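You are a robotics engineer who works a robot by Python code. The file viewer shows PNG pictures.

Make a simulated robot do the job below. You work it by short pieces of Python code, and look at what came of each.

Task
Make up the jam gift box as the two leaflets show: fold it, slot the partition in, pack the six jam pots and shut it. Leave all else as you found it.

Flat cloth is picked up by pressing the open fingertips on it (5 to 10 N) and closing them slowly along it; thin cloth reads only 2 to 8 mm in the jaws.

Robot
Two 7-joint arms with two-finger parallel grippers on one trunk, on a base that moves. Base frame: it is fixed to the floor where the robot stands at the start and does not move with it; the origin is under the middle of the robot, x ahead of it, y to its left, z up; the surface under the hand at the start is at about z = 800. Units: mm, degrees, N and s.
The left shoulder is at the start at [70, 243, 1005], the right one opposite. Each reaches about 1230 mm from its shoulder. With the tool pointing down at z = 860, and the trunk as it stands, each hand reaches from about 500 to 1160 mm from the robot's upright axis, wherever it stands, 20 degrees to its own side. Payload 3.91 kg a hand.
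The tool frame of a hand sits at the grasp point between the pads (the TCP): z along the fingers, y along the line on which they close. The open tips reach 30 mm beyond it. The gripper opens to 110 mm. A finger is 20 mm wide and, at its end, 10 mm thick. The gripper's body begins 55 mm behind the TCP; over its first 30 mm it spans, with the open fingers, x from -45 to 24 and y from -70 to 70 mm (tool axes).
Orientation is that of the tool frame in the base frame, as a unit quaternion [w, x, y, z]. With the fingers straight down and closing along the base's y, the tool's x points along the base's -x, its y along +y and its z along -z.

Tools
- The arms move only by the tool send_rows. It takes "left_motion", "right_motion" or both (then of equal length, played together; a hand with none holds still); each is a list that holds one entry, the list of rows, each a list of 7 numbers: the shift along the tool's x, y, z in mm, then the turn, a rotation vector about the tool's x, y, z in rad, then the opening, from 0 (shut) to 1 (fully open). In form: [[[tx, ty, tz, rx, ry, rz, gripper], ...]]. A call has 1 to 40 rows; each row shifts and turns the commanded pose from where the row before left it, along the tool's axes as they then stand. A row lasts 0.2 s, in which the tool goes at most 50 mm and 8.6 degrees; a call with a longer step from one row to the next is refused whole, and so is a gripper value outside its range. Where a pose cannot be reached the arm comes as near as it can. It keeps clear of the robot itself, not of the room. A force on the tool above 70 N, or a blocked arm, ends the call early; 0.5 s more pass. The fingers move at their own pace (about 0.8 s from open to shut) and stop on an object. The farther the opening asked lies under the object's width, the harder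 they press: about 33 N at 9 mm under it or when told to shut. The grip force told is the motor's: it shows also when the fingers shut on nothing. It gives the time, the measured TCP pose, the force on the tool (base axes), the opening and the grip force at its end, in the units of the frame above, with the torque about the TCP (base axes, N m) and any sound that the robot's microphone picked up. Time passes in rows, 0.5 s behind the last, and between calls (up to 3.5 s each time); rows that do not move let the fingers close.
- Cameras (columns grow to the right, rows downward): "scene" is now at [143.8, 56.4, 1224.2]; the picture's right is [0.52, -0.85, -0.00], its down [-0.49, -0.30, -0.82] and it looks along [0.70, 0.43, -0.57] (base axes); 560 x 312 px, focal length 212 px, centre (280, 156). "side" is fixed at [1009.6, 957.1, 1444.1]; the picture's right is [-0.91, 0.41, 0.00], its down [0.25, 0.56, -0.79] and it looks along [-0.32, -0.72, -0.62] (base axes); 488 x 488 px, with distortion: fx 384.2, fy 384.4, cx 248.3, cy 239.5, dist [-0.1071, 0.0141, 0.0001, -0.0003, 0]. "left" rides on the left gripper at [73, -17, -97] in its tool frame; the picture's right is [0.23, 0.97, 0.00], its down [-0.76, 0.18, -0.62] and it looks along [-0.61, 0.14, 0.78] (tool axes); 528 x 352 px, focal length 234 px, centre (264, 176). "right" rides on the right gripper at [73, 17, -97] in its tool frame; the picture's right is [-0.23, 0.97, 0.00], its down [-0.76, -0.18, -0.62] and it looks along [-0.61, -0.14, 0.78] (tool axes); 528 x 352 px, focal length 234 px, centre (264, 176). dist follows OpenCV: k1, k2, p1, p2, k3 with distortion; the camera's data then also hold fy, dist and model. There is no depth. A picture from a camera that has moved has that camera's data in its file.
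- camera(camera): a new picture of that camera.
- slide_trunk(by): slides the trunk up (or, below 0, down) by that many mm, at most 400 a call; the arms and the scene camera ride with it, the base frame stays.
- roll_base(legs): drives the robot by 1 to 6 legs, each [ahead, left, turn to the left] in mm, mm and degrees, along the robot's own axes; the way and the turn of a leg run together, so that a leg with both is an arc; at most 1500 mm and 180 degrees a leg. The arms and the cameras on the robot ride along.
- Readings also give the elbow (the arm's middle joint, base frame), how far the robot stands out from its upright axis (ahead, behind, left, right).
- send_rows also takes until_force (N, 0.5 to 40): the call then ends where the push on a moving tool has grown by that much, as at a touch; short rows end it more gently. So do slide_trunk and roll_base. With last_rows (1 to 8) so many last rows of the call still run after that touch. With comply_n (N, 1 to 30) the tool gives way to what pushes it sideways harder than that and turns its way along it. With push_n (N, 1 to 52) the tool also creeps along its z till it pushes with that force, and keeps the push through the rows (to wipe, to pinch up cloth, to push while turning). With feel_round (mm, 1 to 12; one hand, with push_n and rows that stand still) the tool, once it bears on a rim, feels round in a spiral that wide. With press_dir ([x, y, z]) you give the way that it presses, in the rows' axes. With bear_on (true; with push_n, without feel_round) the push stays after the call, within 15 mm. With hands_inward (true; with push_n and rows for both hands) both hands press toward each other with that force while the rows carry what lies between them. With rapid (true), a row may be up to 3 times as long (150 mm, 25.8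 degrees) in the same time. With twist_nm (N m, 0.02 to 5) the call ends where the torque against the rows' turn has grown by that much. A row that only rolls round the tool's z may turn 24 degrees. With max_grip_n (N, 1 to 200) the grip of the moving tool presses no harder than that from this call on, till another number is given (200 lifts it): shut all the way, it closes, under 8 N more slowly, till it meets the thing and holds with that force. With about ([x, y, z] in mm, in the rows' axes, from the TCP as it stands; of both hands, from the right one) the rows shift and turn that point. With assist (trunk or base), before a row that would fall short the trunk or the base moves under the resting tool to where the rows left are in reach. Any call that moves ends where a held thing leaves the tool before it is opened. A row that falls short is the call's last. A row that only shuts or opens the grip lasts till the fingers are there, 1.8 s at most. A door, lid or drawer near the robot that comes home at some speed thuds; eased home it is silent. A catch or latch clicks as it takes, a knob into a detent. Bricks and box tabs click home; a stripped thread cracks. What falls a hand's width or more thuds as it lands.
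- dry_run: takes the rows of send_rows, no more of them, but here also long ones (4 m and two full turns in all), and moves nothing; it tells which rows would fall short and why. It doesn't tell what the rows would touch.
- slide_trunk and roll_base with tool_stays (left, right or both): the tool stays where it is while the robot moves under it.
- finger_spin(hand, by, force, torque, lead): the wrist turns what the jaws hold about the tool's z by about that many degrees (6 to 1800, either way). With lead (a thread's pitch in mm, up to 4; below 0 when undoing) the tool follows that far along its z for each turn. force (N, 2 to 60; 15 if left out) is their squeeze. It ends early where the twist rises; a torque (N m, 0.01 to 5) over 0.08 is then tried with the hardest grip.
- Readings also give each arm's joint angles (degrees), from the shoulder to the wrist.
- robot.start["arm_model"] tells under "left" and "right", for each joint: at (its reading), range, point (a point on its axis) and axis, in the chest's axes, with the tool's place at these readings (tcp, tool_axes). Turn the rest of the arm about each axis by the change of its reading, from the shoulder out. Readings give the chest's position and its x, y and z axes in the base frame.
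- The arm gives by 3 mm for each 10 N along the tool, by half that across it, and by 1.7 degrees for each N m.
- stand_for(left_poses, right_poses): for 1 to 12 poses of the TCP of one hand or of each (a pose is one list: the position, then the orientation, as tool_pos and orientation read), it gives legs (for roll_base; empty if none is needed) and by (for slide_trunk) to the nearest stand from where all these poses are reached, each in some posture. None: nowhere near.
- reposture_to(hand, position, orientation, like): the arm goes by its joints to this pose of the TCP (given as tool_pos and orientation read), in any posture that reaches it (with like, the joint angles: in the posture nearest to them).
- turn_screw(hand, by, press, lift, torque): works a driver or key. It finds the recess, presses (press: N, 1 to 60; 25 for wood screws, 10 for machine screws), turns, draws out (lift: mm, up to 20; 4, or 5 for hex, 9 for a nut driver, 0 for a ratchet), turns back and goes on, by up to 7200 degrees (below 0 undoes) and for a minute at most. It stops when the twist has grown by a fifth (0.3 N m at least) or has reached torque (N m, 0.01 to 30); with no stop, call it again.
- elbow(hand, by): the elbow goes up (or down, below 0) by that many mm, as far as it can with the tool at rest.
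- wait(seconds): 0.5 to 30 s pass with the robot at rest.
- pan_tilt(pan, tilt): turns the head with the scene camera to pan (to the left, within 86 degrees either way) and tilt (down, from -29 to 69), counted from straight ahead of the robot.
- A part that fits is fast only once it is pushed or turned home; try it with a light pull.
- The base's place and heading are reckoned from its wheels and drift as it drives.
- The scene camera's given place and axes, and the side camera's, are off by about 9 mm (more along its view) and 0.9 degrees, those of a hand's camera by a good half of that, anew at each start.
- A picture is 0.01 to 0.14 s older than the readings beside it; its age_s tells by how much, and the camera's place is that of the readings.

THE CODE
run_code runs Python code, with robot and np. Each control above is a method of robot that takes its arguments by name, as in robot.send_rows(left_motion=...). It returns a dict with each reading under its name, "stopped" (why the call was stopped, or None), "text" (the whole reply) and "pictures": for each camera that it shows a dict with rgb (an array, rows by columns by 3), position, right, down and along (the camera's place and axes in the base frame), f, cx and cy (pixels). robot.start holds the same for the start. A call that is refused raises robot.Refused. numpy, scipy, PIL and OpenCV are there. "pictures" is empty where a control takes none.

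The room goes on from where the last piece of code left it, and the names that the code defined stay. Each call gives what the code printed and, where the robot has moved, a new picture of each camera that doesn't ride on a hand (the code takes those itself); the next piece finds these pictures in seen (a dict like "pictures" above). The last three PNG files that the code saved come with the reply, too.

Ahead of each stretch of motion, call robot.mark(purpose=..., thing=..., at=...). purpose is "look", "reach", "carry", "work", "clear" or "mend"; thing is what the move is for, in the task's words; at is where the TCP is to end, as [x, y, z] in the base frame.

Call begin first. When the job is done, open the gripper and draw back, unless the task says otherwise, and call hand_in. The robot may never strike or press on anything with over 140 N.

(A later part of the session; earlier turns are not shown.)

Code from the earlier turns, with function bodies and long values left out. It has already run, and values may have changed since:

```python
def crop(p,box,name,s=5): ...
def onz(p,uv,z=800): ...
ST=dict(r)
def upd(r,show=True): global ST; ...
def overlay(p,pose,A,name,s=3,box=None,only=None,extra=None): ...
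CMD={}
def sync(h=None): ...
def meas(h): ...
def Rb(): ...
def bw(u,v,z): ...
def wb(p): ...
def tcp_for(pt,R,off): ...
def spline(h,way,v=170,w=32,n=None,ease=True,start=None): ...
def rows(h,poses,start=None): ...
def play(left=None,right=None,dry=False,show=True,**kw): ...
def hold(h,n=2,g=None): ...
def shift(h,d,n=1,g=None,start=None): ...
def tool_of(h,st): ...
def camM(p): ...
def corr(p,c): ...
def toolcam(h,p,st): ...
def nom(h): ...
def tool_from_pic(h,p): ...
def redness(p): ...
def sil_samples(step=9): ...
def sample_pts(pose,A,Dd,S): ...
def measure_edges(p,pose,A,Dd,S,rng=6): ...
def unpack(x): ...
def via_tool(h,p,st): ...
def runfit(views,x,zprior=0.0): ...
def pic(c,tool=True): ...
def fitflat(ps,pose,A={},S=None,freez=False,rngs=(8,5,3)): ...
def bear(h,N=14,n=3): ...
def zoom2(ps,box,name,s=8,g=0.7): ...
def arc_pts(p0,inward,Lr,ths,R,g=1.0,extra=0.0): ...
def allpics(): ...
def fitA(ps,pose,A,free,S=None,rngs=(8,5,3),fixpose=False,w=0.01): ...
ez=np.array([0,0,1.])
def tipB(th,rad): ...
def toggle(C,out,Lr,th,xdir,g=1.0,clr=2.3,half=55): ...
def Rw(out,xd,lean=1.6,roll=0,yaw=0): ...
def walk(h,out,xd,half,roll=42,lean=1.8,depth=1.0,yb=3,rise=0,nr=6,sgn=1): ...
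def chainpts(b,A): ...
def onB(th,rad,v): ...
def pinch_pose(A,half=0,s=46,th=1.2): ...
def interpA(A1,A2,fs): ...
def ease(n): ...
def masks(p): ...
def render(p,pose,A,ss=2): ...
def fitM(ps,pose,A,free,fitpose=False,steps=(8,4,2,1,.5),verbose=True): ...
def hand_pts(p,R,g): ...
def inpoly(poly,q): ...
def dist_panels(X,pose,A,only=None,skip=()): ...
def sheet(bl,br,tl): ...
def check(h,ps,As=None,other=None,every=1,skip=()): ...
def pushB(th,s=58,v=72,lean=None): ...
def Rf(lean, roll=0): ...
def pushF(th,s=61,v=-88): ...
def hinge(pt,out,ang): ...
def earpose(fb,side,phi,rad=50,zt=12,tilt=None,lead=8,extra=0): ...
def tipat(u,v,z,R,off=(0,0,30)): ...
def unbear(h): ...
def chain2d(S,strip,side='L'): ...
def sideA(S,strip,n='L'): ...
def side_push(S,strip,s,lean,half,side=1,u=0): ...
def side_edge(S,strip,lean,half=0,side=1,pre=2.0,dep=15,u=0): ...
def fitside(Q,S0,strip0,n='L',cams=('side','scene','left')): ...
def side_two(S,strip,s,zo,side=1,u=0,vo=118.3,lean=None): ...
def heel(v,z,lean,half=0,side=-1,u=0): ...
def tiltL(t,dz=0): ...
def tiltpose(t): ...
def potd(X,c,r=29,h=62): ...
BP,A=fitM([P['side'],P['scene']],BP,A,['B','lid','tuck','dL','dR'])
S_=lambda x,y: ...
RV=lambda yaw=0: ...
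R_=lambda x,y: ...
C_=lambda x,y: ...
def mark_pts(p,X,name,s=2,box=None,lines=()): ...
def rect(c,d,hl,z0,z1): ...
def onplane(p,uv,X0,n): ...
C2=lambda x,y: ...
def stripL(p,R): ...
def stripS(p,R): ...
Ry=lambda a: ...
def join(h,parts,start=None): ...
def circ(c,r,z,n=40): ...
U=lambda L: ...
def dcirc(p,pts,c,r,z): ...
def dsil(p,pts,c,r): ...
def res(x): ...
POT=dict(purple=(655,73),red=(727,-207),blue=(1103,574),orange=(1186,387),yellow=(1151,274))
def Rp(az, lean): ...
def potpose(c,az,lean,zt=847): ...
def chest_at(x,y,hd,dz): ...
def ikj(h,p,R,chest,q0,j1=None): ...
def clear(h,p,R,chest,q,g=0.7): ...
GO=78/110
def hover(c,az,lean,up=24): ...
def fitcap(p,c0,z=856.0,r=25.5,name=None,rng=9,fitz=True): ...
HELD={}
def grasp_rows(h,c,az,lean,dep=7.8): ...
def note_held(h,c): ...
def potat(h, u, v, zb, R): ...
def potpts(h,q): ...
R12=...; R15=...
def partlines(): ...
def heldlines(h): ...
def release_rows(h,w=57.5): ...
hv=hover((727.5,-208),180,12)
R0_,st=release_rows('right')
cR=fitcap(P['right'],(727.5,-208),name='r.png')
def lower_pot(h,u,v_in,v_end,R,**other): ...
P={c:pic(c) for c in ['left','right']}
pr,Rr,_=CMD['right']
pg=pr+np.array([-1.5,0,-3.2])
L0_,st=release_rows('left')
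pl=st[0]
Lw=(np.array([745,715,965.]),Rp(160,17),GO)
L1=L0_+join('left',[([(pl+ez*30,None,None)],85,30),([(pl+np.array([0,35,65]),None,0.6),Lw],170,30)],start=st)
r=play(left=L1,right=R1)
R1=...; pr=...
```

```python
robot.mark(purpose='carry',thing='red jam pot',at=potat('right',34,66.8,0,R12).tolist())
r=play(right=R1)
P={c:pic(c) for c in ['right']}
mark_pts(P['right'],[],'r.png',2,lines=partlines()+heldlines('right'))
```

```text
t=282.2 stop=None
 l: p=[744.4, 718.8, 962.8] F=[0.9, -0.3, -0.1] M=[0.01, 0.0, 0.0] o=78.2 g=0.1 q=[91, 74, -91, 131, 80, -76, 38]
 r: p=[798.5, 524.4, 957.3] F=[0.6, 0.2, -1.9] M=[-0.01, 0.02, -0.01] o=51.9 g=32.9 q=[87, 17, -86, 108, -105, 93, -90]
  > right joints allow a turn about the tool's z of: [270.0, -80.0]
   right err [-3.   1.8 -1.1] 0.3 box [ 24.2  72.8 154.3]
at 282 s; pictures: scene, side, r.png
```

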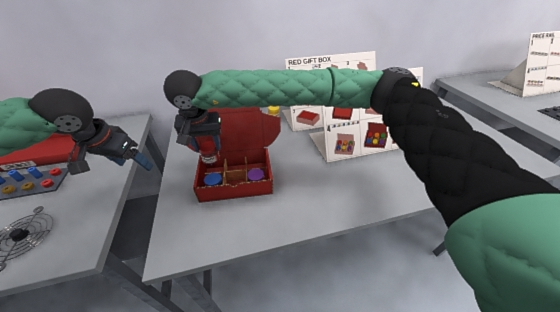

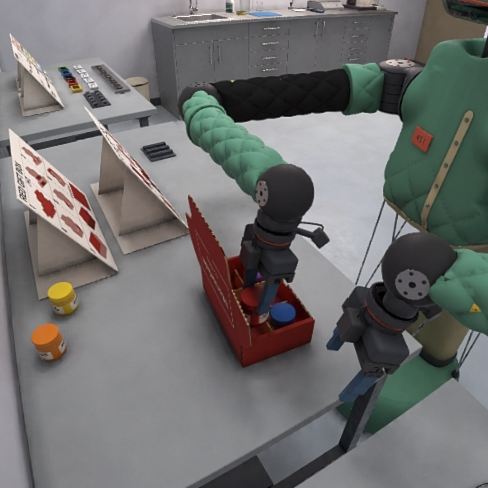

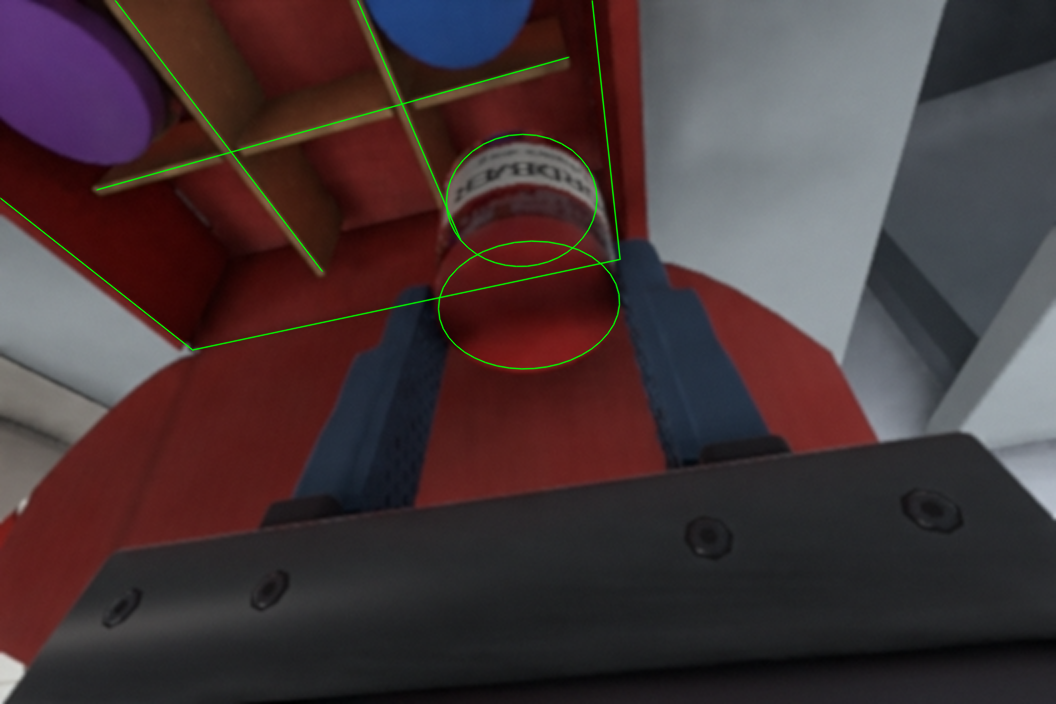

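```python
robot.mark(purpose='carry',thing='red jam pot',at=potat('right',36,66.8,0,R12).tolist())
r=lower_pot('right',36,71.5,66.8,R12)
P={c:pic(c) for c in ['right']}
mark_pts(P['right'],[],'r.png',2,lines=partlines()+heldlines('right'))
# stance check for the rest
qr=np.array(ST['right_joint angles']); ql=np.array(ST['left_joint angles'])
for st in [(235,376,0,150),(235,420,-8,150),(235,420,-8,100)]:
    ch=chest_at(*st); print(st)
    for n,az,le in [('yellow',115,20),('orange',130,15)]:
        p,R=potpose(POT[n],az,le); out=[]
        for j1 in (70,80,90):
            q,e=ikj('left',p,R,ch,ql,j1); c=clear('left',p,R,ch,q); out.append((c[0],c[1],int(c[2][2]),round(e)))
        print('  ',n,az,le,out,np.round(q).astype(int).tolist())
    for zb in (0,80):
        R=Rf(20); p=tcp_for(bw(-33,1,48+zb),R,[0,0,30]); q,e=ikj('left',p,R,ch,ql,85); print('   front middle',zb,np.round(q).astype(int).tolist(),round(e))
```

```text
t=285.3 stop=stopped in row 3 (right hand): the force on the tool changed by as much as was asked; the commanded pose now lies on the row's line, as far along as the tool got
 l: p=[744.5, 718.7, 962.7] F=[-0.2, 0.1, 0.5] M=[0.03, -0.01, -0.02] o=78.2 g=0.0 q=[91, 74, -92, 131, 79, -76, 38]
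 r: p=[803.3, 516.8, 879.6] F=[0.7, 0.6, -1.0] M=[-0.01, 0.0, 0.01] o=51.9 g=32.5 q=[83, 17, -91, 107, -110, 89, -90]
  > right joints allow a turn about the tool's z of: [280.0, -80.0]
  > stopped in row 3 (right hand): the force on the tool changed by as much as was asked; the commanded pose now lies on the row's line, as far along as the tool got
   right err [0. 0. 0.] 0.0 box [28.9 65.2 76.6]
pot bottom at [35.9 65.1 -0.8]
(235, 376, 0, 150)
   yellow 115 20 [(17, 41, 1110, 0), (49, 41, 1187, 0), (82, 41, 1265, 0)] [90, 12, -117, 71, 104, -44, -11]
   orange 130 15 [(63, 132, 1116, 0), (84, 132, 1190, 0), (106, 132, 1266, 0)] [90, 18, -117, 70, 100, -50, -1]
   front middle 0 [85, 37, -118, 136, 44, -78, 110] 0
   front middle 80 [85, 40, -107, 140, 52, -85, 105] 0
(235, 420, -8, 150)
   yellow 115 20 [(45, 41, 1116, 0), (71, 41, 1190, 0), (99, 41, 1267, 0)] [90, 19, -117, 74, 100, -44, -5]
   orange 130 15 [(90, 132, 1124, 0), (108, 132, 1195, 0), (125, 132, 1268, 0)] [90, 26, -116, 75, 96, -50, 6]
   front middle 0 [85, 39, -119, 138, 44, -80, 117] 0
   front middle 80 [85, 42, -108, 142, 52, -87, 112] 0
(235, 420, -8, 100)
   yellow 115 20 [(42, 41, 1070, 0), (61, 41, 1145, 0), (84, 41, 1221, 0)] [90, 22, -110, 77, 96, -50, -3]
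   orange 130 15 [(79, 132, 1078, 0), (102, 132, 1150, 0), (116, 132, 1222, 0)] [90, 28, -110, 77, 93, -56, 7]
   front middle 0 [85, 41, -112, 140, 49, -85, 114] 0
   front middle 80 [85, 43, -100, 143, 58, -91, 110] 0
at 285 s; pictures: scene, side, r.png
```

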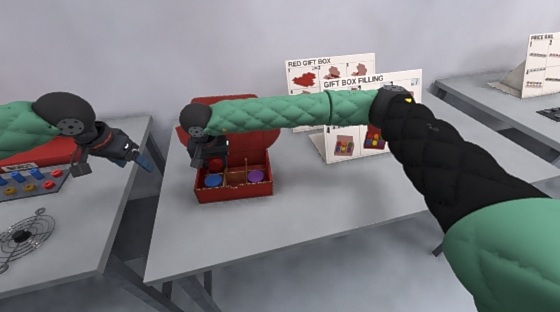

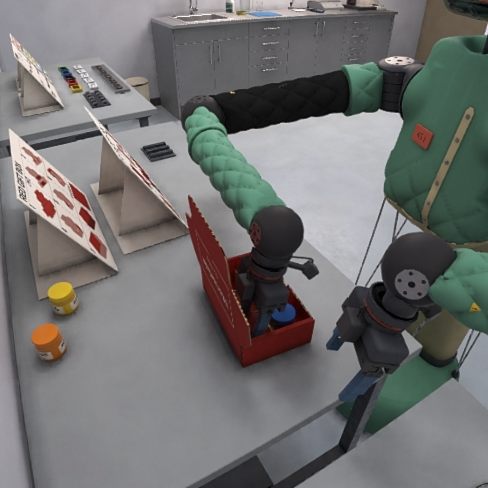

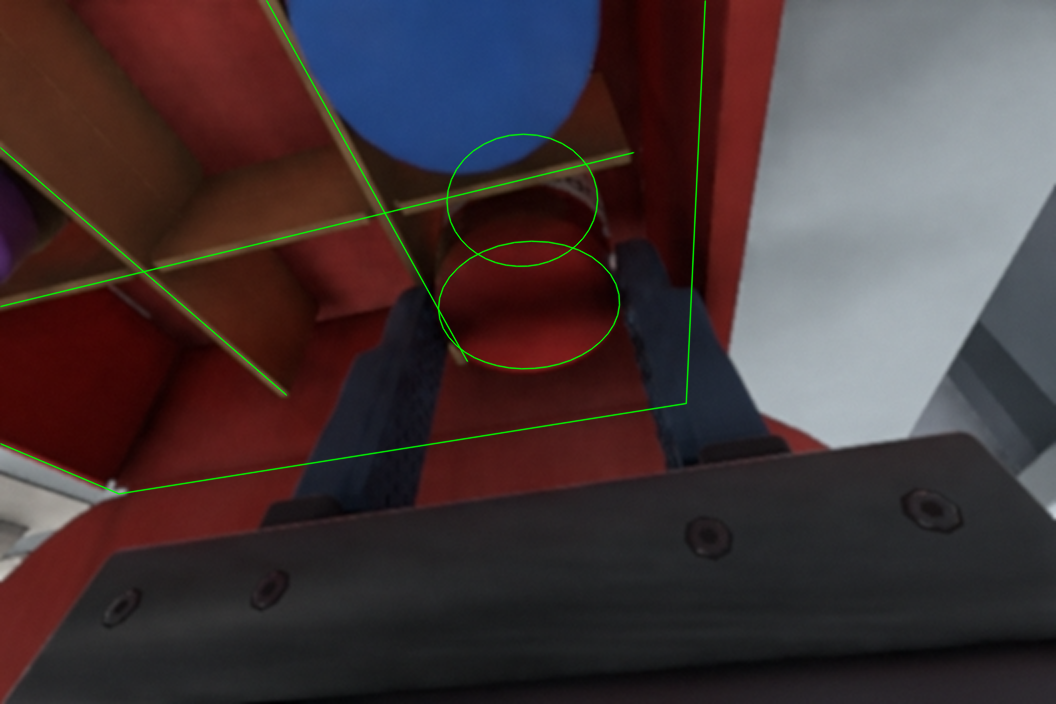

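```python
for st in [(235,420,0,200),(240,430,0,220)]:
    ch=chest_at(*st); print(st)
    for n,az,le in [('yellow',115,20),('orange',130,15)]:
        p,R=potpose(POT[n],az,le); out=[]
        for j1 in (70,80,90):
            q,e=ikj('left',p,R,ch,ql,j1); c=clear('left',p,R,ch,q); out.append((c[0],c[1],int(c[2][2]),round(e)))
        print('  ',n,az,le,out,np.round(q).astype(int).tolist())
    for zb in (0,80):
        R=Rf(20); p=tcp_for(bw(-33,1,48+zb),R,[0,0,30]); q,e=ikj('left',p,R,ch,ql,85); print('   front middle',zb,np.round(q).astype(int).tolist(),round(e))
R0_,st=release_rows('right'); pr=st[0]
R1=R0_+join('right',[([(pr+ez*30,None,None)],85,30),([(pr+np.array([-20,-40,58]),None,0.6),((700,260,945),R12,GO),((670,110,930),R12,GO)],200,30)],start=st)
check('right',R1,every=3)
robot.mark(purpose='clear',thing='red jam pot',at=R1[-1][0].tolist())
r=play(right=R1)
P={c:pic(c) for c in ['scene','side']}; PREF=P
overlay(P['scene'],BP,A,'sc.png',6,box=(150,80,330,215),only=['base','F','lid','tuck'])
```

```text
(235, 420, 0, 200)
   yellow 115 20 [(29, 41, 1154, 0), (67, 41, 1230, 0), (102, 41, 1308, 0)] [89, 5, -125, 64, 113, -39, -14]
   orange 130 15 [(74, 132, 1158, 0), (98, 132, 1233, 0), (122, 132, 1310, 0)] [89, 11, -125, 64, 107, -44, -2]
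   front middle 0 [85, 28, -123, 131, 42, -75, 117] 0
   front middle 80 [85, 32, -113, 136, 49, -82, 111] 0
(240, 430, 0, 220)
   yellow 115 20 [(38, 41, 1171, 0), (76, 41, 1248, 0), (110, 41, 1325, 0)] [89, 2, -129, 63, 116, -36, -15]
   orange 130 15 [(80, 132, 1176, 0), (106, 132, 1251, 0), (129, 132, 1327, 0)] [89, 9, -128, 63, 110, -41, -2]
   front middle 0 [85, 25, -126, 129, 41, -73, 120] 0
   front middle 80 [85, 30, -116, 134, 47, -81, 114] 0
0 [29 65 77] fing (0, 'rL') body (21, 'lid') cam (73, 'rL') arm (47, 'tuck') hands 76 leaf 149 zmin 48 q [82, 17, -91, 106, -110, 89, -91] 
3 [ 29  65 101] fing (4, 'iL') body (22, 'lid') cam (97, 'rL') arm (48, 'tuck') hands 68 leaf 156 zmin 72 q [84, 17, -90, 107, -109, 90, -91] 
6 [-12 -20 138] fing (58, 'rR') body (65, 'lid') cam (142, 'F') arm (96, 'tuck') hands 146 leaf 191 zmin 109 q [85, 26, -88, 118, -106, 92, -89] 
9 [ -58 -131  142] fing (44, 'F') body (109, 'dR') cam (157, 'rR') arm (145, 'tuck') hands 257 leaf 195 zmin 113 q [85, 40, -88, 129, -105, 92, -91] 
12 [ -90 -244  139] fing (90, 'SR') body (141, 'rR') cam (193, 'SR') arm (213, 'dR') hands 372 leaf 154 zmin 111 q [85, 55, -88, 137, -105, 89, -98] 
15 [-108 -341  127] fing (178, 'SR') body (195, 'SR') cam (254, 'SR') arm (263, 'dR') hands 470 leaf 162 zmin 98 q [83, 68, -88, 139, -106, 85, -109] 
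t=289.4 stop=None
 l: p=[742.6, 718.2, 962.0] F=[-0.1, -0.2, 0.1] M=[0.04, 0.0, 0.01] o=78.2 g=0.0 q=[91, 74, -92, 131, 79, -75, 38]
 r: p=[669.2, 108.4, 929.4] F=[0.7, -0.3, -0.5] M=[0.01, 0.01, 0.01] o=78.0 g=0.0 q=[82, 69, -86, 140, -106, 86, -109]
  > right joints allow a turn about the tool's z of: [280.0, -60.0]
   right err [-0.8 -1.6 -0.6] 0.4 box [-108.6 -342.1  126.4]
at 289 s; pictures: scene, side, sc.png
```

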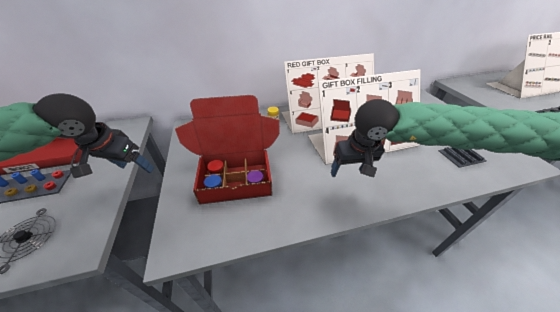

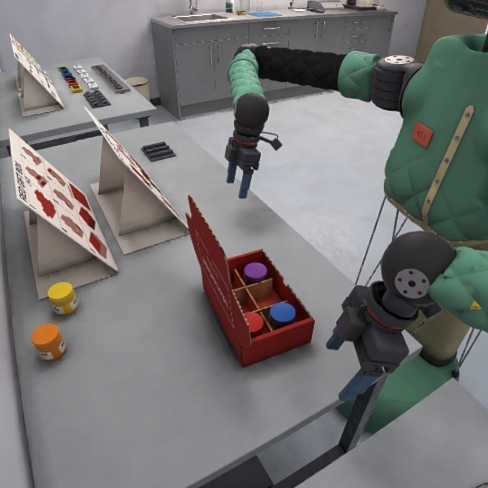

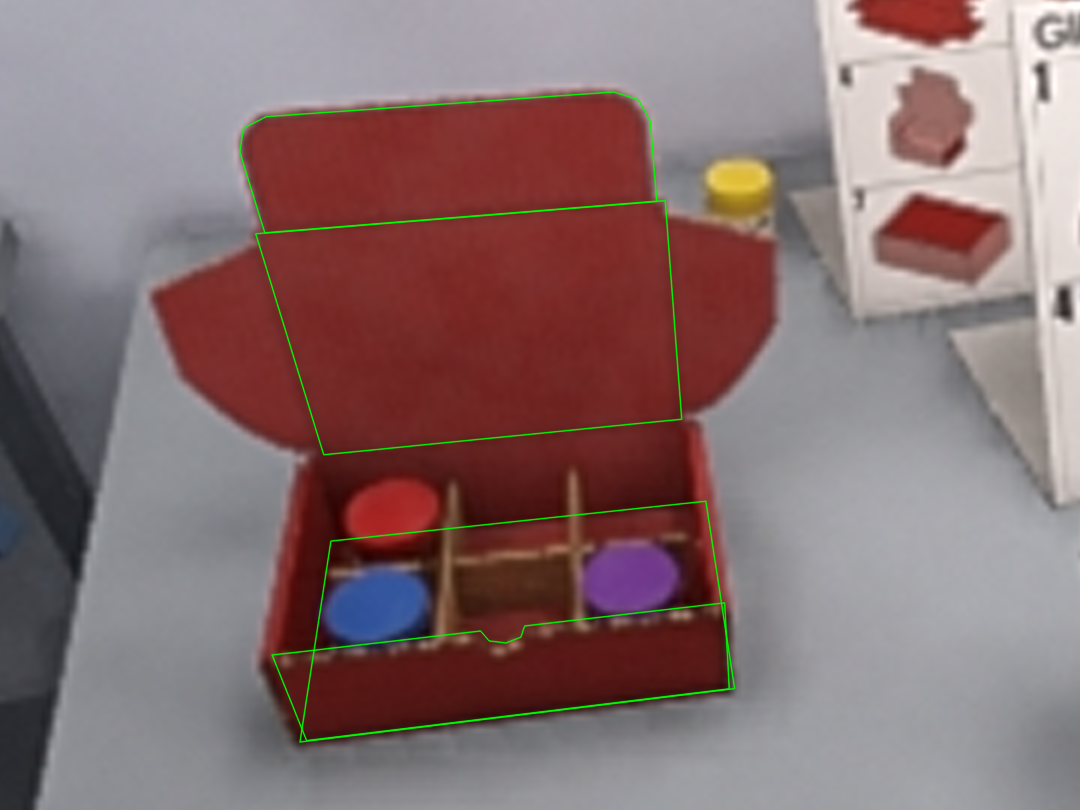

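```python
robot.mark(purpose='reach',thing='orange jam pot',at=[1180,392,877])
upd(robot.slide_trunk(by=200),False); r=upd(robot.roll_base(legs=[[110,50,0]])); sync()
print(ST['robot x, y, heading'],ST['chest position'])
P={c:pic(c) for c in ['scene','side','left','right']}
overlay(P['scene'],BP,A,'sc.png',2,only=['base','F','lid','tuck']); overlay(P['right'],BP,A,'r.png',2,only=['base','F','lid','tuck'])
ho=hover(POT['orange'],130,15)
L1=join('left',[([((1010,690,1085),Rp(145,16),GO),((1130,490,975),ho[1],GO),(ho[0]+np.array([-12,22,20]),ho[1],GO),ho],190,30)]); print(len(L1)); check('left',L1,every=2); rr=play(left=L1,dry=True)
```

```text
t=294.1 stop=None
 l: p=[852.1, 766.0, 1165.1] F=[0.4, 0.3, -0.3] M=[0.01, 0.0, 0.02] o=78.2 g=0.0 q=[91, 74, -92, 131, 79, -75, 38]
 r: p=[777.3, 159.0, 1131.6] F=[-0.6, 0.6, 1.0] M=[-0.01, -0.04, 0.0] o=78.0 g=0.1 q=[84, 69, -88, 140, -106, 86, -108]
[235.4, 427.8, 0.1] [244.2, 429.3, 1350.9]
17
0 [ 97 309 355] fing (170, 'dL') body (206, 'tuck') cam (271, 'tuck') arm (306, 'tuck') hands 470 leaf 573 zmin 325 q [90, 72, -92, 128, 79, -74, 35] 
2 [163 284 324] fing (142, 'dL') body (174, 'tuck') cam (230, 'tuck') arm (268, 'tuck') hands 459 leaf 520 zmin 295 q [88, 65, -93, 119, 79, -71, 28] 
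4 [219 251 294] fing (138, 'dL') body (150, 'tuck') cam (198, 'tuck') arm (238, 'tuck') hands 448 leaf 468 zmin 265 q [86, 58, -94, 111, 80, -69, 22] 
6 [262 210 264] fing (147, 'tuck') body (135, 'tuck') cam (173, 'tuck') arm (212, 'tuck') hands 431 leaf 415 zmin 235 q [85, 52, -94, 104, 80, -67, 17] 
8 [297 154 234] fing (151, 'tuck') body (135, 'tuck') cam (148, 'tuck') arm (190, 'tuck') hands 405 leaf 353 zmin 205 q [83, 44, -95, 98, 80, -66, 14] 
10 [328  92 203] fing (176, 'tuck') body (153, 'tuck') cam (140, 'tuck') arm (171, 'tuck') hands 382 leaf 287 zmin 174 q [81, 37, -95, 91, 80, -65, 10] 
12 [357  32 170] fing (206, 'tuck') body (180, 'tuck') cam (157, 'tuck') arm (152, 'tuck') hands 369 leaf 225 zmin 141 q [80, 29, -95, 83, 81, -63, 5] 
14 [385 -23 131] fing (235, 'lid') body (209, 'tuck') cam (186, 'tuck') arm (126, 'tuck') hands 362 leaf 164 zmin 102 q [77, 22, -96, 73, 81, -62, 3] 
16 [406 -62  98] fing (257, 'lid') body (230, 'lid') cam (207, 'lid') arm (101, 'tuck') hands 355 leaf 128 zmin 69 q [75, 16, -96, 65, 81, -60, 1] 
every row is in reach
at 294 s; pictures: scene, side, sc.png, r.png
```

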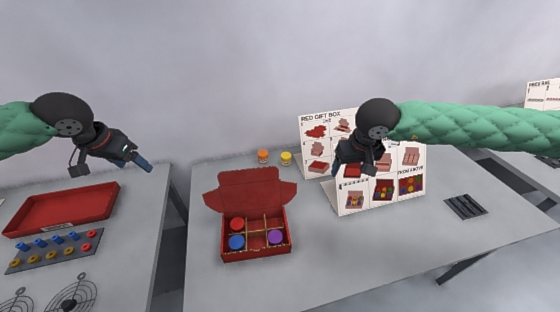

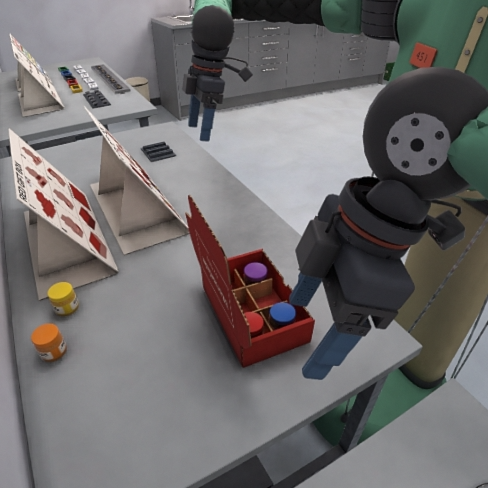

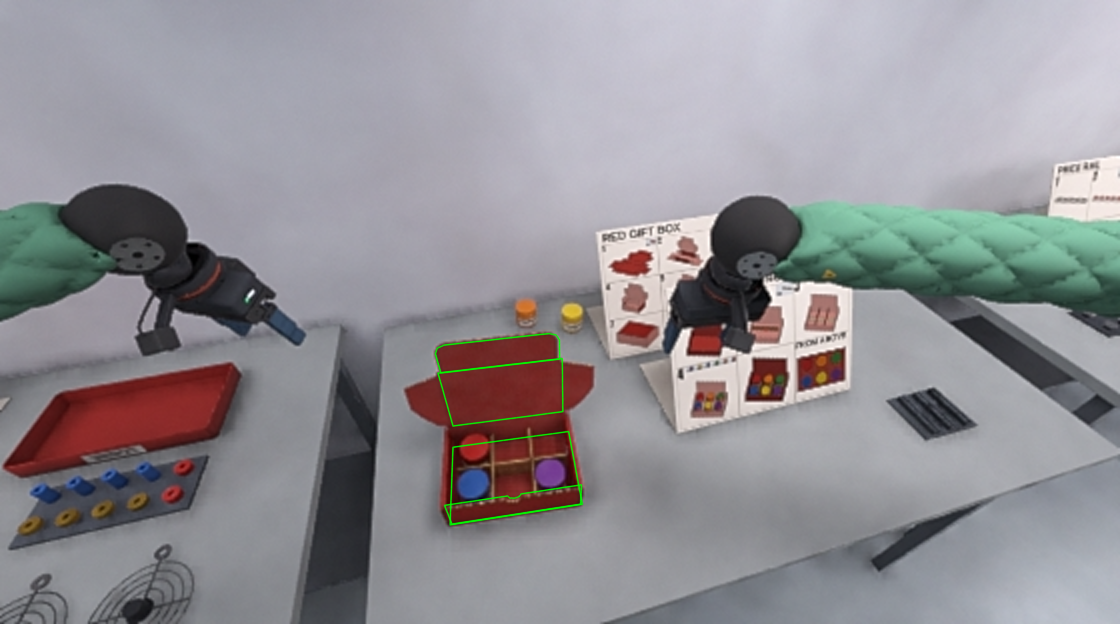

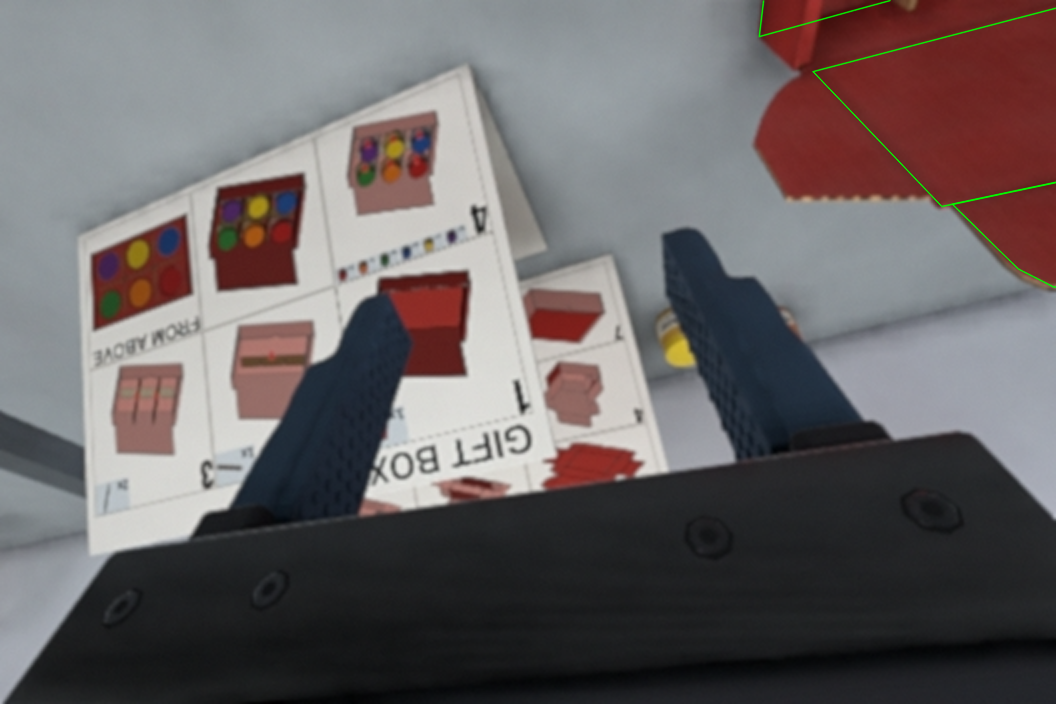

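```python
for uv in [(384,329),(450,318),(590,298),(905,296)]: print(onz(P['scene'],np.array(uv)/2,800.5))
for uv in [(20,560),(50,850),(70,975)]: print('side',onz(P['side'],np.array(uv)/2,800.5))
for uv in [(655,380),(800,345),(1056,290)]: print('right',onz(P['right'],np.array(uv)/2,800.5))
for n,az,le in [('orange',130,15),('orange',160,15),('orange',100,15),('yellow',115,20)]:
    X=np.concatenate(list(hand_pts(*hover(POT[n],az,le,0)).values())); print(n,az,X[:,0].max(), min(potd(X,POT[k]) for k in ('orange','yellow') if k!=n))
crop(P['scene'],(180,125,320,185),'sc.png',7)
```

```text
[1216.12  758.89  800.5 ]
[1233.51  592.72  800.5 ]
[1259.56  211.24  800.5 ]
[1140.05 -656.82  800.5 ]
side [1285.54  129.38  800.5 ]
side [1244.63  537.77  800.5 ]
side [1231.48  652.24  800.5 ]
right [1281.    248.37  800.5 ]
right [1255.96  445.73  800.5 ]
right [1233.06  741.86  800.5 ]
orange 130 1240.3832722865466 45.194941035792226
orange 160 1212.5264043983325 35.51440090472672
orange 100 1255.1418992189294 66.68184170116211
yellow 115 1211.6864589113052 44.352979944383755
at 294 s; pictures: sc.png
```

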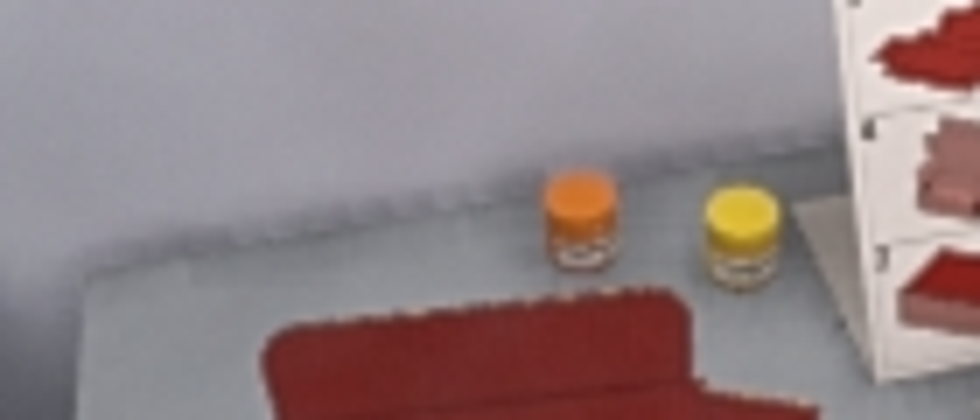

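```python
ho=hover(POT['orange'],162,15)
L1=join('left',[([((1010,690,1085),Rp(161,16),GO),((1125,490,975),ho[1],GO),(ho[0]+np.array([-16,20,20]),ho[1],GO),ho],190,30)]); check('left',L1[-5:],every=2)
robot.mark(purpose='reach',thing='orange jam pot',at=(ho[0]-ez*24).tolist())
r=play(left=L1); print(r['left_elbow'])
P={c:pic(c) for c in ['left']}
cO=fitcap(P['left'],POT['orange'],name='l.png',rng=12)
```

```text
0 [354  29 168] fing (220, 'tuck') body (184, 'tuck') cam (128, 'tuck') arm (133, 'tuck') hands 347 leaf 198 zmin 139 q [79, 28, -95, 85, 71, -67, 43] 
2 [379 -29 131] fing (247, 'lid') body (207, 'tuck') cam (154, 'tuck') arm (109, 'tuck') hands 327 leaf 140 zmin 102 q [77, 21, -96, 76, 71, -66, 42] 
4 [403 -65  98] fing (273, 'lid') body (233, 'tuck') cam (180, 'lid') arm (88, 'tuck') hands 331 leaf 106 zmin 69 q [75, 15, -96, 67, 71, -64, 40] 
t=298.1 stop=None
 l: p=[1180.1, 390.9, 900.0] F=[0.4, 0.0, -0.3] M=[0.0, 0.03, 0.03] o=78.2 g=0.1 q=[76, 16, -96, 70, 70, -64, 41]
 r: p=[779.2, 157.6, 1131.1] F=[0.0, 0.8, 0.2] M=[-0.01, -0.04, -0.05] o=78.0 g=0.1 q=[84, 68, -87, 140, -106, 86, -108]
  > left joints allow a turn about the tool's z of: [210.0, -140.0]
   left err [ 1.5  1.5 -1.3] 0.3 box [404.6 -63.9  97. ]
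[818.2, 783.2, 1222.9]
cap [1190.1  393.7  855.6] 50 inl 48
at 298 s; pictures: scene, side, l.png
```

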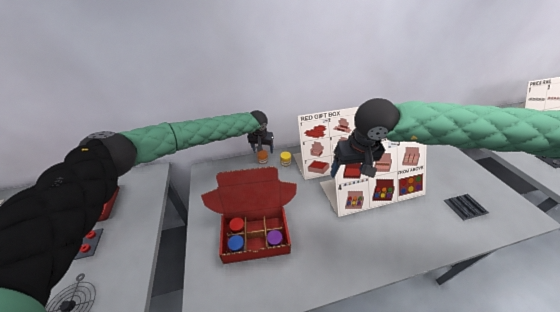

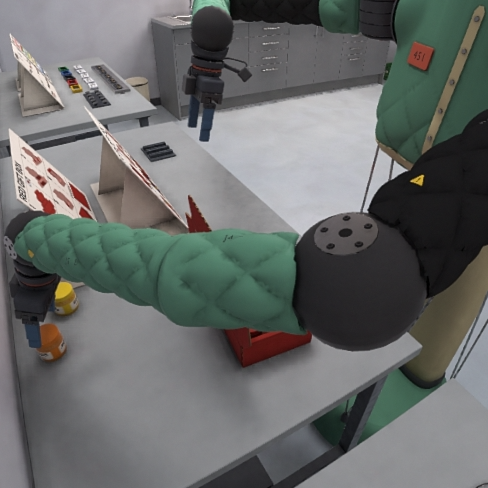

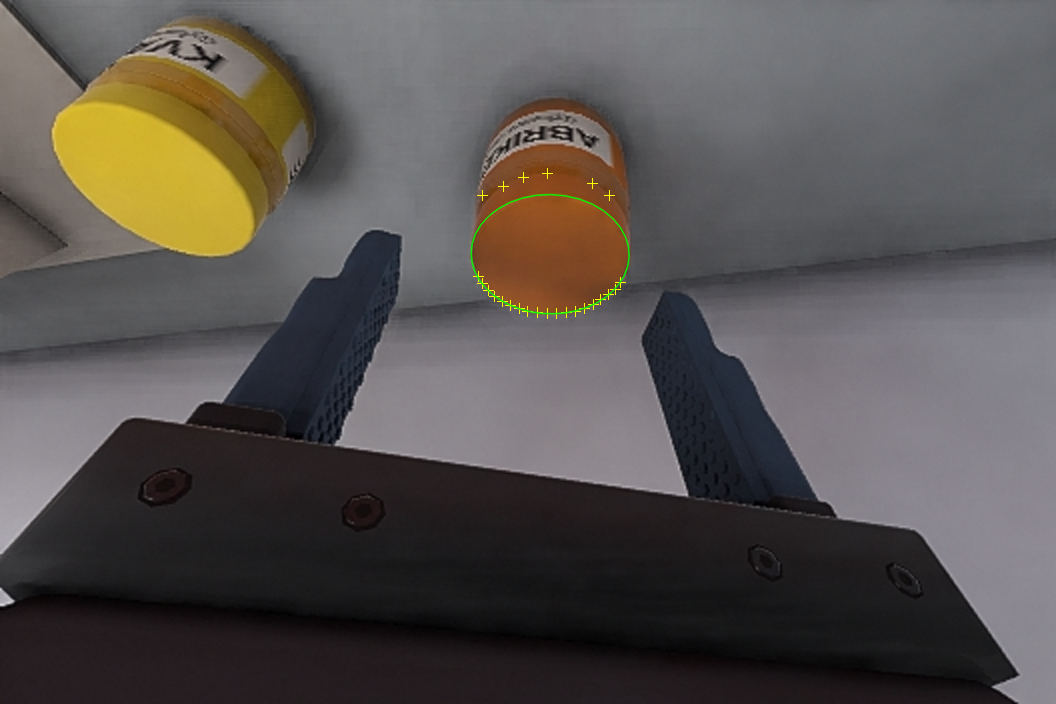

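```python
cY=fitcap(P['left'],(1155,281),rng=10,fitz=False)
L1=grasp_rows('left',cO,162,15)
robot.mark(purpose='reach',thing='orange jam pot',at=L1[-1][0].tolist())
r=play(left=L1); note_held('left',cO)
pl=CMD['left'][0]
L1=join('left',[([(pl+np.array([-4,4,30]),None,0)],90,30),([((1130,520,965),Rp(165,15),0),((1030,680,985),Rp(170,15),0),((900,722,990),Rp(175,15),0),((795,690,985),R15,0),(potat('left',8,120,92,R15),R15,0),(potat('left',30,35,86,R15),R15,0),(potat('left',35,1.3,76,R15),R15,0)],190,30)])
print(len(L1),[dist_panels(np.concatenate([potpts('left',q)]+list(hand_pts(q[0],q[1],.47).values())),BP,A)[0] for q in L1]); check('left',L1,every=4)
rr=play(left=L1,dry=True)
```

```text
cap [1156.3  281.1  856. ] 51 inl 51
t=300.4 stop=None
 l: p=[1184.3, 393.7, 875.4] F=[0.6, 0.2, -0.2] M=[-0.01, -0.01, 0.01] o=51.9 g=32.6 q=[74, 15, -96, 67, 70, -62, 40]
 r: p=[779.0, 157.9, 1130.3] F=[0.2, 1.2, -1.0] M=[0.01, -0.01, 0.0] o=78.0 g=0.1 q=[83, 68, -87, 140, -106, 86, -108]
  > left joints allow a turn about the tool's z of: [210.0, -140.0]
   left err [ 0.7 -2.1 -1.3] 0.2 box [408.9 -61.1  72.4]
left cap top in tool [-0.22  0.   20.58]
25 [185, 182, 175, 163, 148, 131, 116, 104, 103, 93, 87, 85, 85, 67, 62, 58, 55, 57, 51, 38, 24, 22, 27, 19, 17]
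0 [408 -59  83] fing (291, 'lid') body (238, 'tuck') cam (185, 'lid') arm (85, 'tuck') hands 340 leaf 116 zmin 54 q [74, 16, -96, 67, 70, -63, 39] 
4 [373  25 151] fing (253, 'tuck') body (202, 'tuck') cam (148, 'tuck') arm (132, 'tuck') hands 355 leaf 192 zmin 122 q [78, 27, -95, 82, 71, -66, 43] 
8 [306 167 176] fing (192, 'dL') body (151, 'tuck') cam (103, 'tuck') arm (155, 'tuck') hands 418 leaf 340 zmin 147 q [79, 43, -96, 97, 70, -67, 46] 
12 [199 254 185] fing (120, 'dL') body (85, 'dL') cam (92, 'dL') arm (151, 'tuck') hands 445 leaf 452 zmin 156 q [79, 57, -97, 112, 66, -68, 53] 
16 [ 43 252 184] fing (77, 'dL') body (70, 'dL') cam (149, 'dL') arm (157, 'tuck') hands 415 leaf 514 zmin 155 q [76, 66, -98, 132, 56, -72, 71] 
20 [  3 126 168] fing (62, 'dL') body (55, 'tuck') cam (162, 'tuck') arm (108, 'tuck') hands 296 leaf 401 zmin 139 q [72, 52, -99, 135, 51, -81, 88] 
24 [ 29   1 151] fing (34, 'lid') body (27, 'tuck') cam (134, 'lid') arm (71, 'tuck') hands 176 leaf 273 zmin 122 q [71, 36, -98, 126, 52, -85, 95] 
every row is in reach
at 300 s; pictures: scene, side
```

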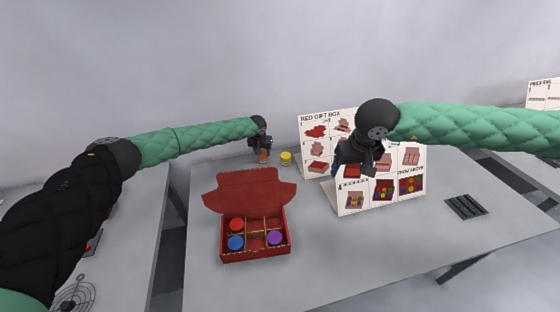

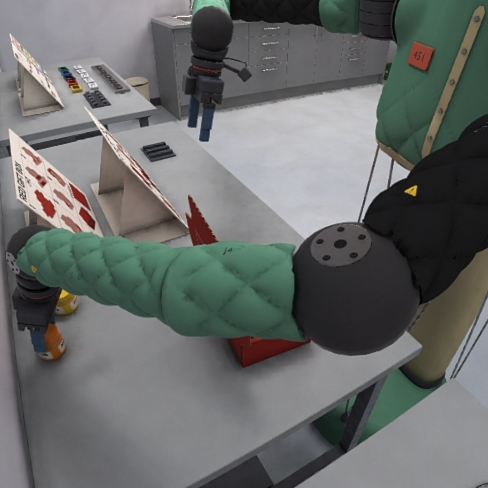

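```python
robot.mark(purpose='carry',thing='orange jam pot',at=potat('left',35,1.3,0,R15).tolist())
r=play(left=L1)
P={c:pic(c) for c in ['left']}
mark_pts(P['left'],[],'l.png',2,lines=partlines()+heldlines('left'))
for n,c in [('blue',bw(-33,66,0)),('purple',bw(-33,-66,0)),('red',bw(36,66,0))]:
    try: print(n,wb(fitcap(P['left'],c,z=858.5,fitz=False)))
    except Exception as e: print(n,e)
```

```text
t=305.9 stop=None
 l: p=[805.1, 452.0, 955.0] F=[0.4, -0.4, -1.6] M=[0.03, 0.01, 0.0] o=51.9 g=32.7 q=[72, 35, -98, 127, 52, -85, 96]
 r: p=[779.0, 158.2, 1130.4] F=[0.8, -1.0, -0.1] M=[0.02, -0.04, 0.01] o=78.0 g=0.0 q=[83, 68, -87, 140, -106, 86, -108]
  > left joints allow a turn about the tool's z of: [300.0, -110.0]
   left err [ 0.7 -0.9  0.7] 0.5 box [ 30.2   0.3 152. ]
cap [742.  521.4 858.5] 30 inl 29
blue [-32.38  70.25  55.5 ]
cap [742.5 385.1 858.5] 0 inl 0
purple [-33.  -66.   55.5]
cap [811.7 519.  858.5] 51 inl 48
red [37.34 67.29 55.51]
at 306 s; pictures: scene, side, l.png
```

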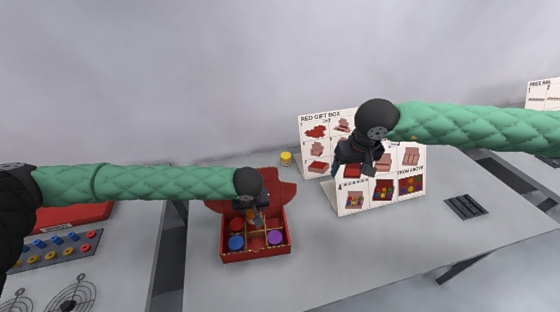

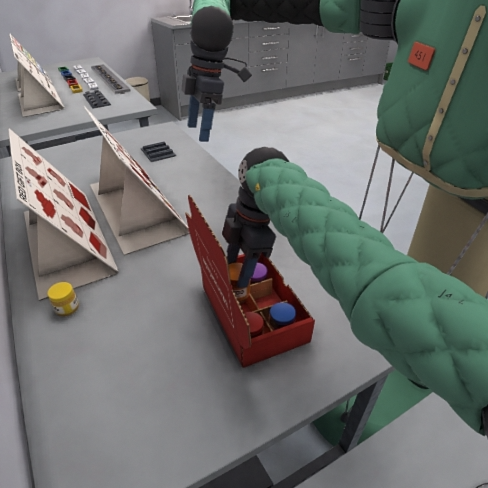

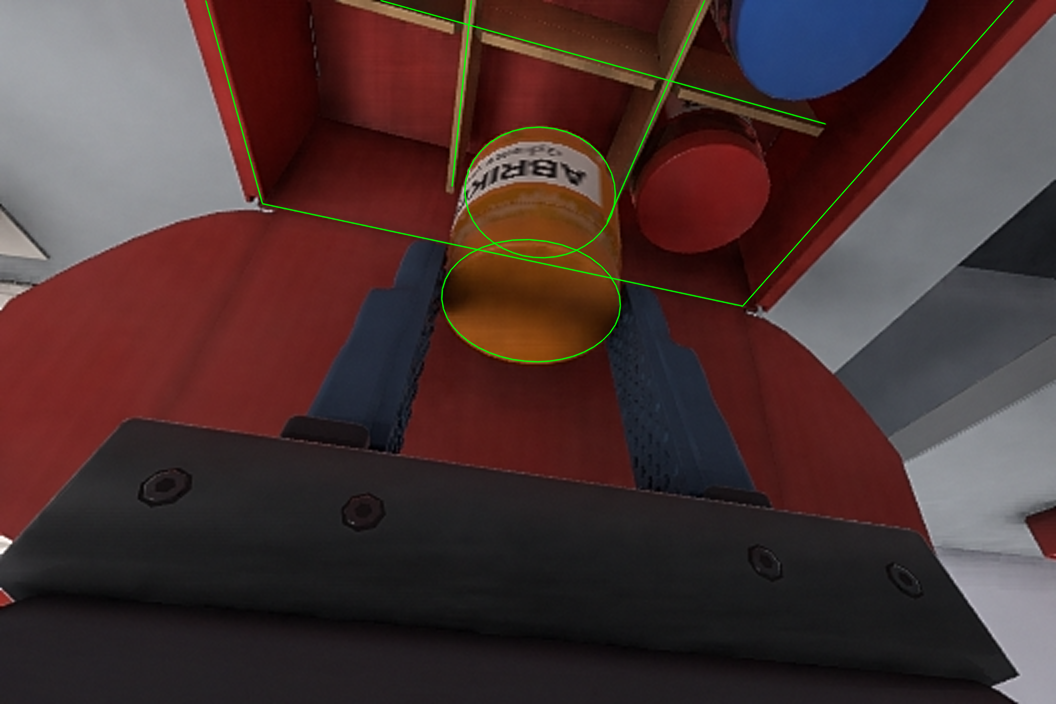

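```python
BP[0]+=2.0
robot.mark(purpose='carry',thing='orange jam pot',at=potat('left',36,1.0,0,R15).tolist())
r=lower_pot('left',36,1.0,1.0,R15)
P={c:pic(c) for c in ['left']}
mark_pts(P['left'],[],'l.png',2,lines=partlines()+heldlines('left'))
L0_,st=release_rows('left',56.5); pl=st[0]
hy=hover(cY,118,20)
L1=L0_+join('left',[([(pl+ez*30,None,None)],85,30),([(pl+np.array([-20,50,72]),None,0.6),((790,660,975),Rp(172,16),GO),((900,722,990),Rp(160,17),GO),((1030,660,990),Rp(145,18),GO),((1120,460,975),Rp(128,20),GO),(hy[0]+np.array([-10,35,25]),hy[1],GO),hy],200,30)],start=st)
print(len(L1)); check('left',L1,every=3); rr=play(left=L1,dry=True)
```

```text
t=308.7 stop=stopped in row 3 (left hand): the force on the tool changed by as much as was asked; the commanded pose now lies on the row's line, as far along as the tool got
 l: p=[806.5, 451.6, 879.4] F=[0.1, 0.5, -1.9] M=[-0.01, 0.0, -0.01] o=51.9 g=33.0 q=[68, 34, -102, 122, 46, -81, 95]
 r: p=[779.2, 158.0, 1130.2] F=[-0.3, 0.4, -0.2] M=[0.0, 0.02, 0.01] o=78.0 g=0.0 q=[83, 68, -87, 140, -106, 86, -108]
  > left joints allow a turn about the tool's z of: [300.0, -150.0]
  > stopped in row 3 (left hand): the force on the tool changed by as much as was asked; the commanded pose now lies on the row's line, as far along as the tool got
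   left err [0. 0. 0.] 0.0 box [29.6 -0.  76.4]
pot bottom at [35.  -0.   1.1]
28
0 [30  0 76] fing (30, 'B') body (23, 'lid') cam (68, 'F') arm (54, 'tuck') hands 193 leaf 264 zmin 47 q [68, 34, -102, 121, 46, -80, 95] 
3 [ 30   0 101] fing (31, 'lid') body (24, 'lid') cam (92, 'F') arm (55, 'tuck') hands 188 leaf 266 zmin 71 q [69, 34, -101, 123, 48, -82, 95] 
6 [ 10  86 156] fing (51, 'dL') body (46, 'tuck') cam (149, 'rL') arm (90, 'tuck') hands 258 leaf 359 zmin 127 q [73, 46, -100, 132, 51, -81, 89] 
9 [ 15 205 171] fing (55, 'dL') body (72, 'dL') cam (163, 'dL') arm (139, 'tuck') hands 372 leaf 475 zmin 142 q [76, 62, -101, 134, 52, -72, 72] 
12 [111 268 187] fing (51, 'dL') body (69, 'dL') cam (132, 'dL') arm (165, 'tuck') hands 442 leaf 502 zmin 158 q [80, 65, -100, 123, 63, -64, 46] 
15 [224 231 187] fing (98, 'dL') body (87, 'dL') cam (112, 'dL') arm (159, 'tuck') hands 442 leaf 436 zmin 158 q [81, 55, -99, 109, 72, -60, 27] 
18 [294 148 185] fing (145, 'tuck') body (121, 'tuck') cam (111, 'dL') arm (155, 'tuck') hands 408 leaf 344 zmin 156 q [81, 44, -98, 98, 77, -59, 16] 
21 [337  31 175] fing (183, 'tuck') body (154, 'tuck') cam (133, 'tuck') arm (141, 'tuck') hands 355 leaf 226 zmin 146 q [80, 32, -97, 88, 79, -58, 8] 
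24 [356 -81 146] fing (201, 'lid') body (175, 'tuck') cam (165, 'tuck') arm (109, 'tuck') hands 310 leaf 120 zmin 117 q [78, 21, -97, 78, 81, -57, 0] 
27 [ 373 -164   97] fing (224, 'dR') body (197, 'dR') cam (191, 'lid') arm (68, 'tuck') hands 293 leaf 45 zmin 68 q [75, 11, -97, 66, 82, -55, -6] 
every row is in reach
at 309 s; pictures: scene, side, l.png
```

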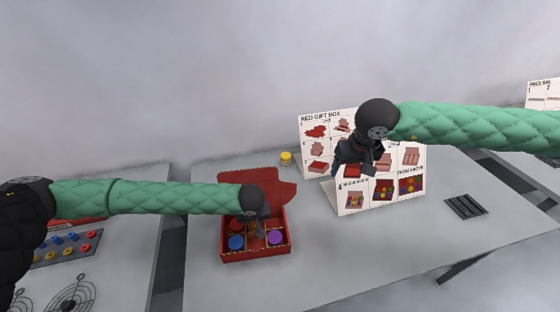

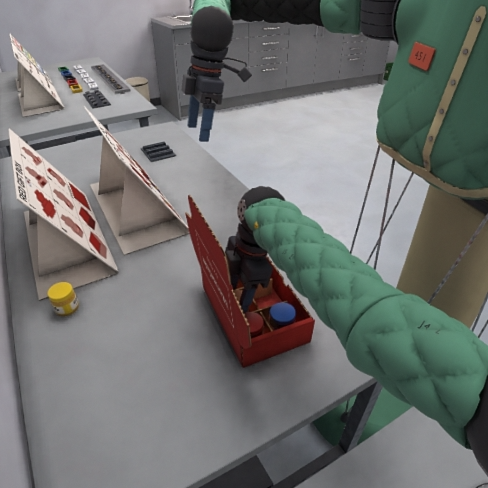

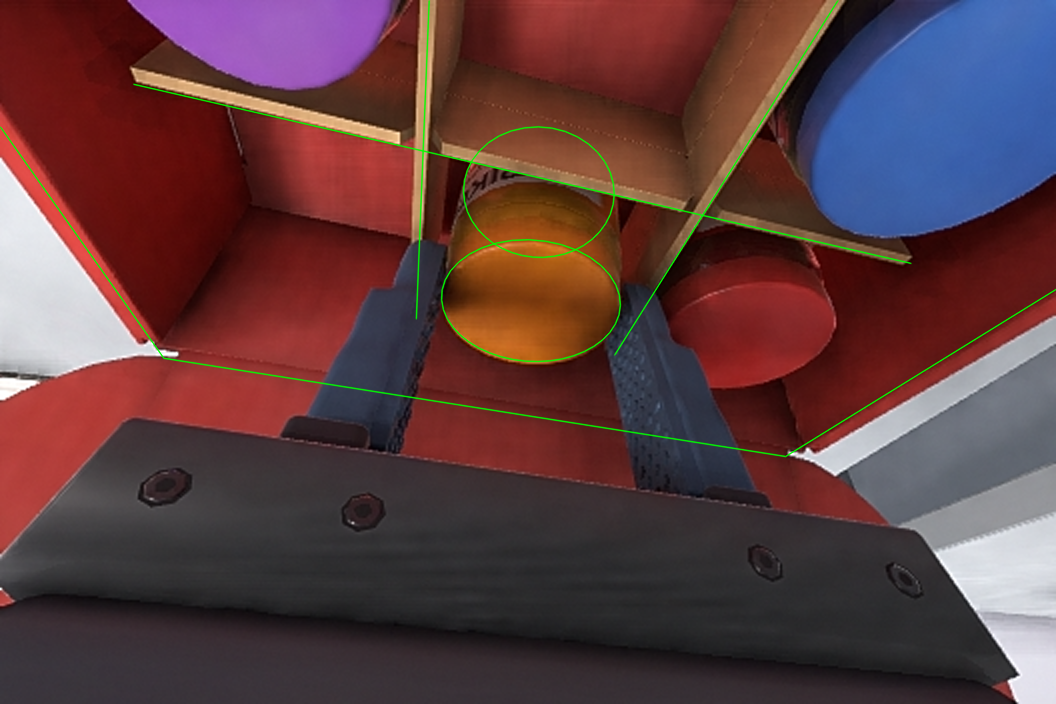

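```python
robot.mark(purpose='reach',thing='yellow jam pot',at=(hy[0]-ez*24).tolist())
r=play(left=L1); print(r['left_elbow'])
P={c:pic(c) for c in ['left']}
cY=fitcap(P['left'],cY,name='l.png',rng=8)
```

```text
t=315.2 stop=None
 l: p=[1153.3, 291.2, 900.6] F=[0.5, 0.4, 0.2] M=[-0.03, -0.01, -0.03] o=78.1 g=0.1 q=[76, 11, -97, 68, 81, -56, -4]
 r: p=[779.1, 158.1, 1130.3] F=[-0.5, 0.4, -0.2] M=[0.02, 0.02, 0.02] o=78.0 g=0.1 q=[84, 68, -87, 140, -106, 86, -108]
  > left joints allow a turn about the tool's z of: [160.0, -180.0]
   left err [1.8 1.  0.1] 0.6 box [ 375.  -163.3   97.6]
[824.1, 745.7, 1214.3]
cap [1157.   279.5  856.4] 52 inl 51
at 315 s; pictures: scene, side, l.png
```

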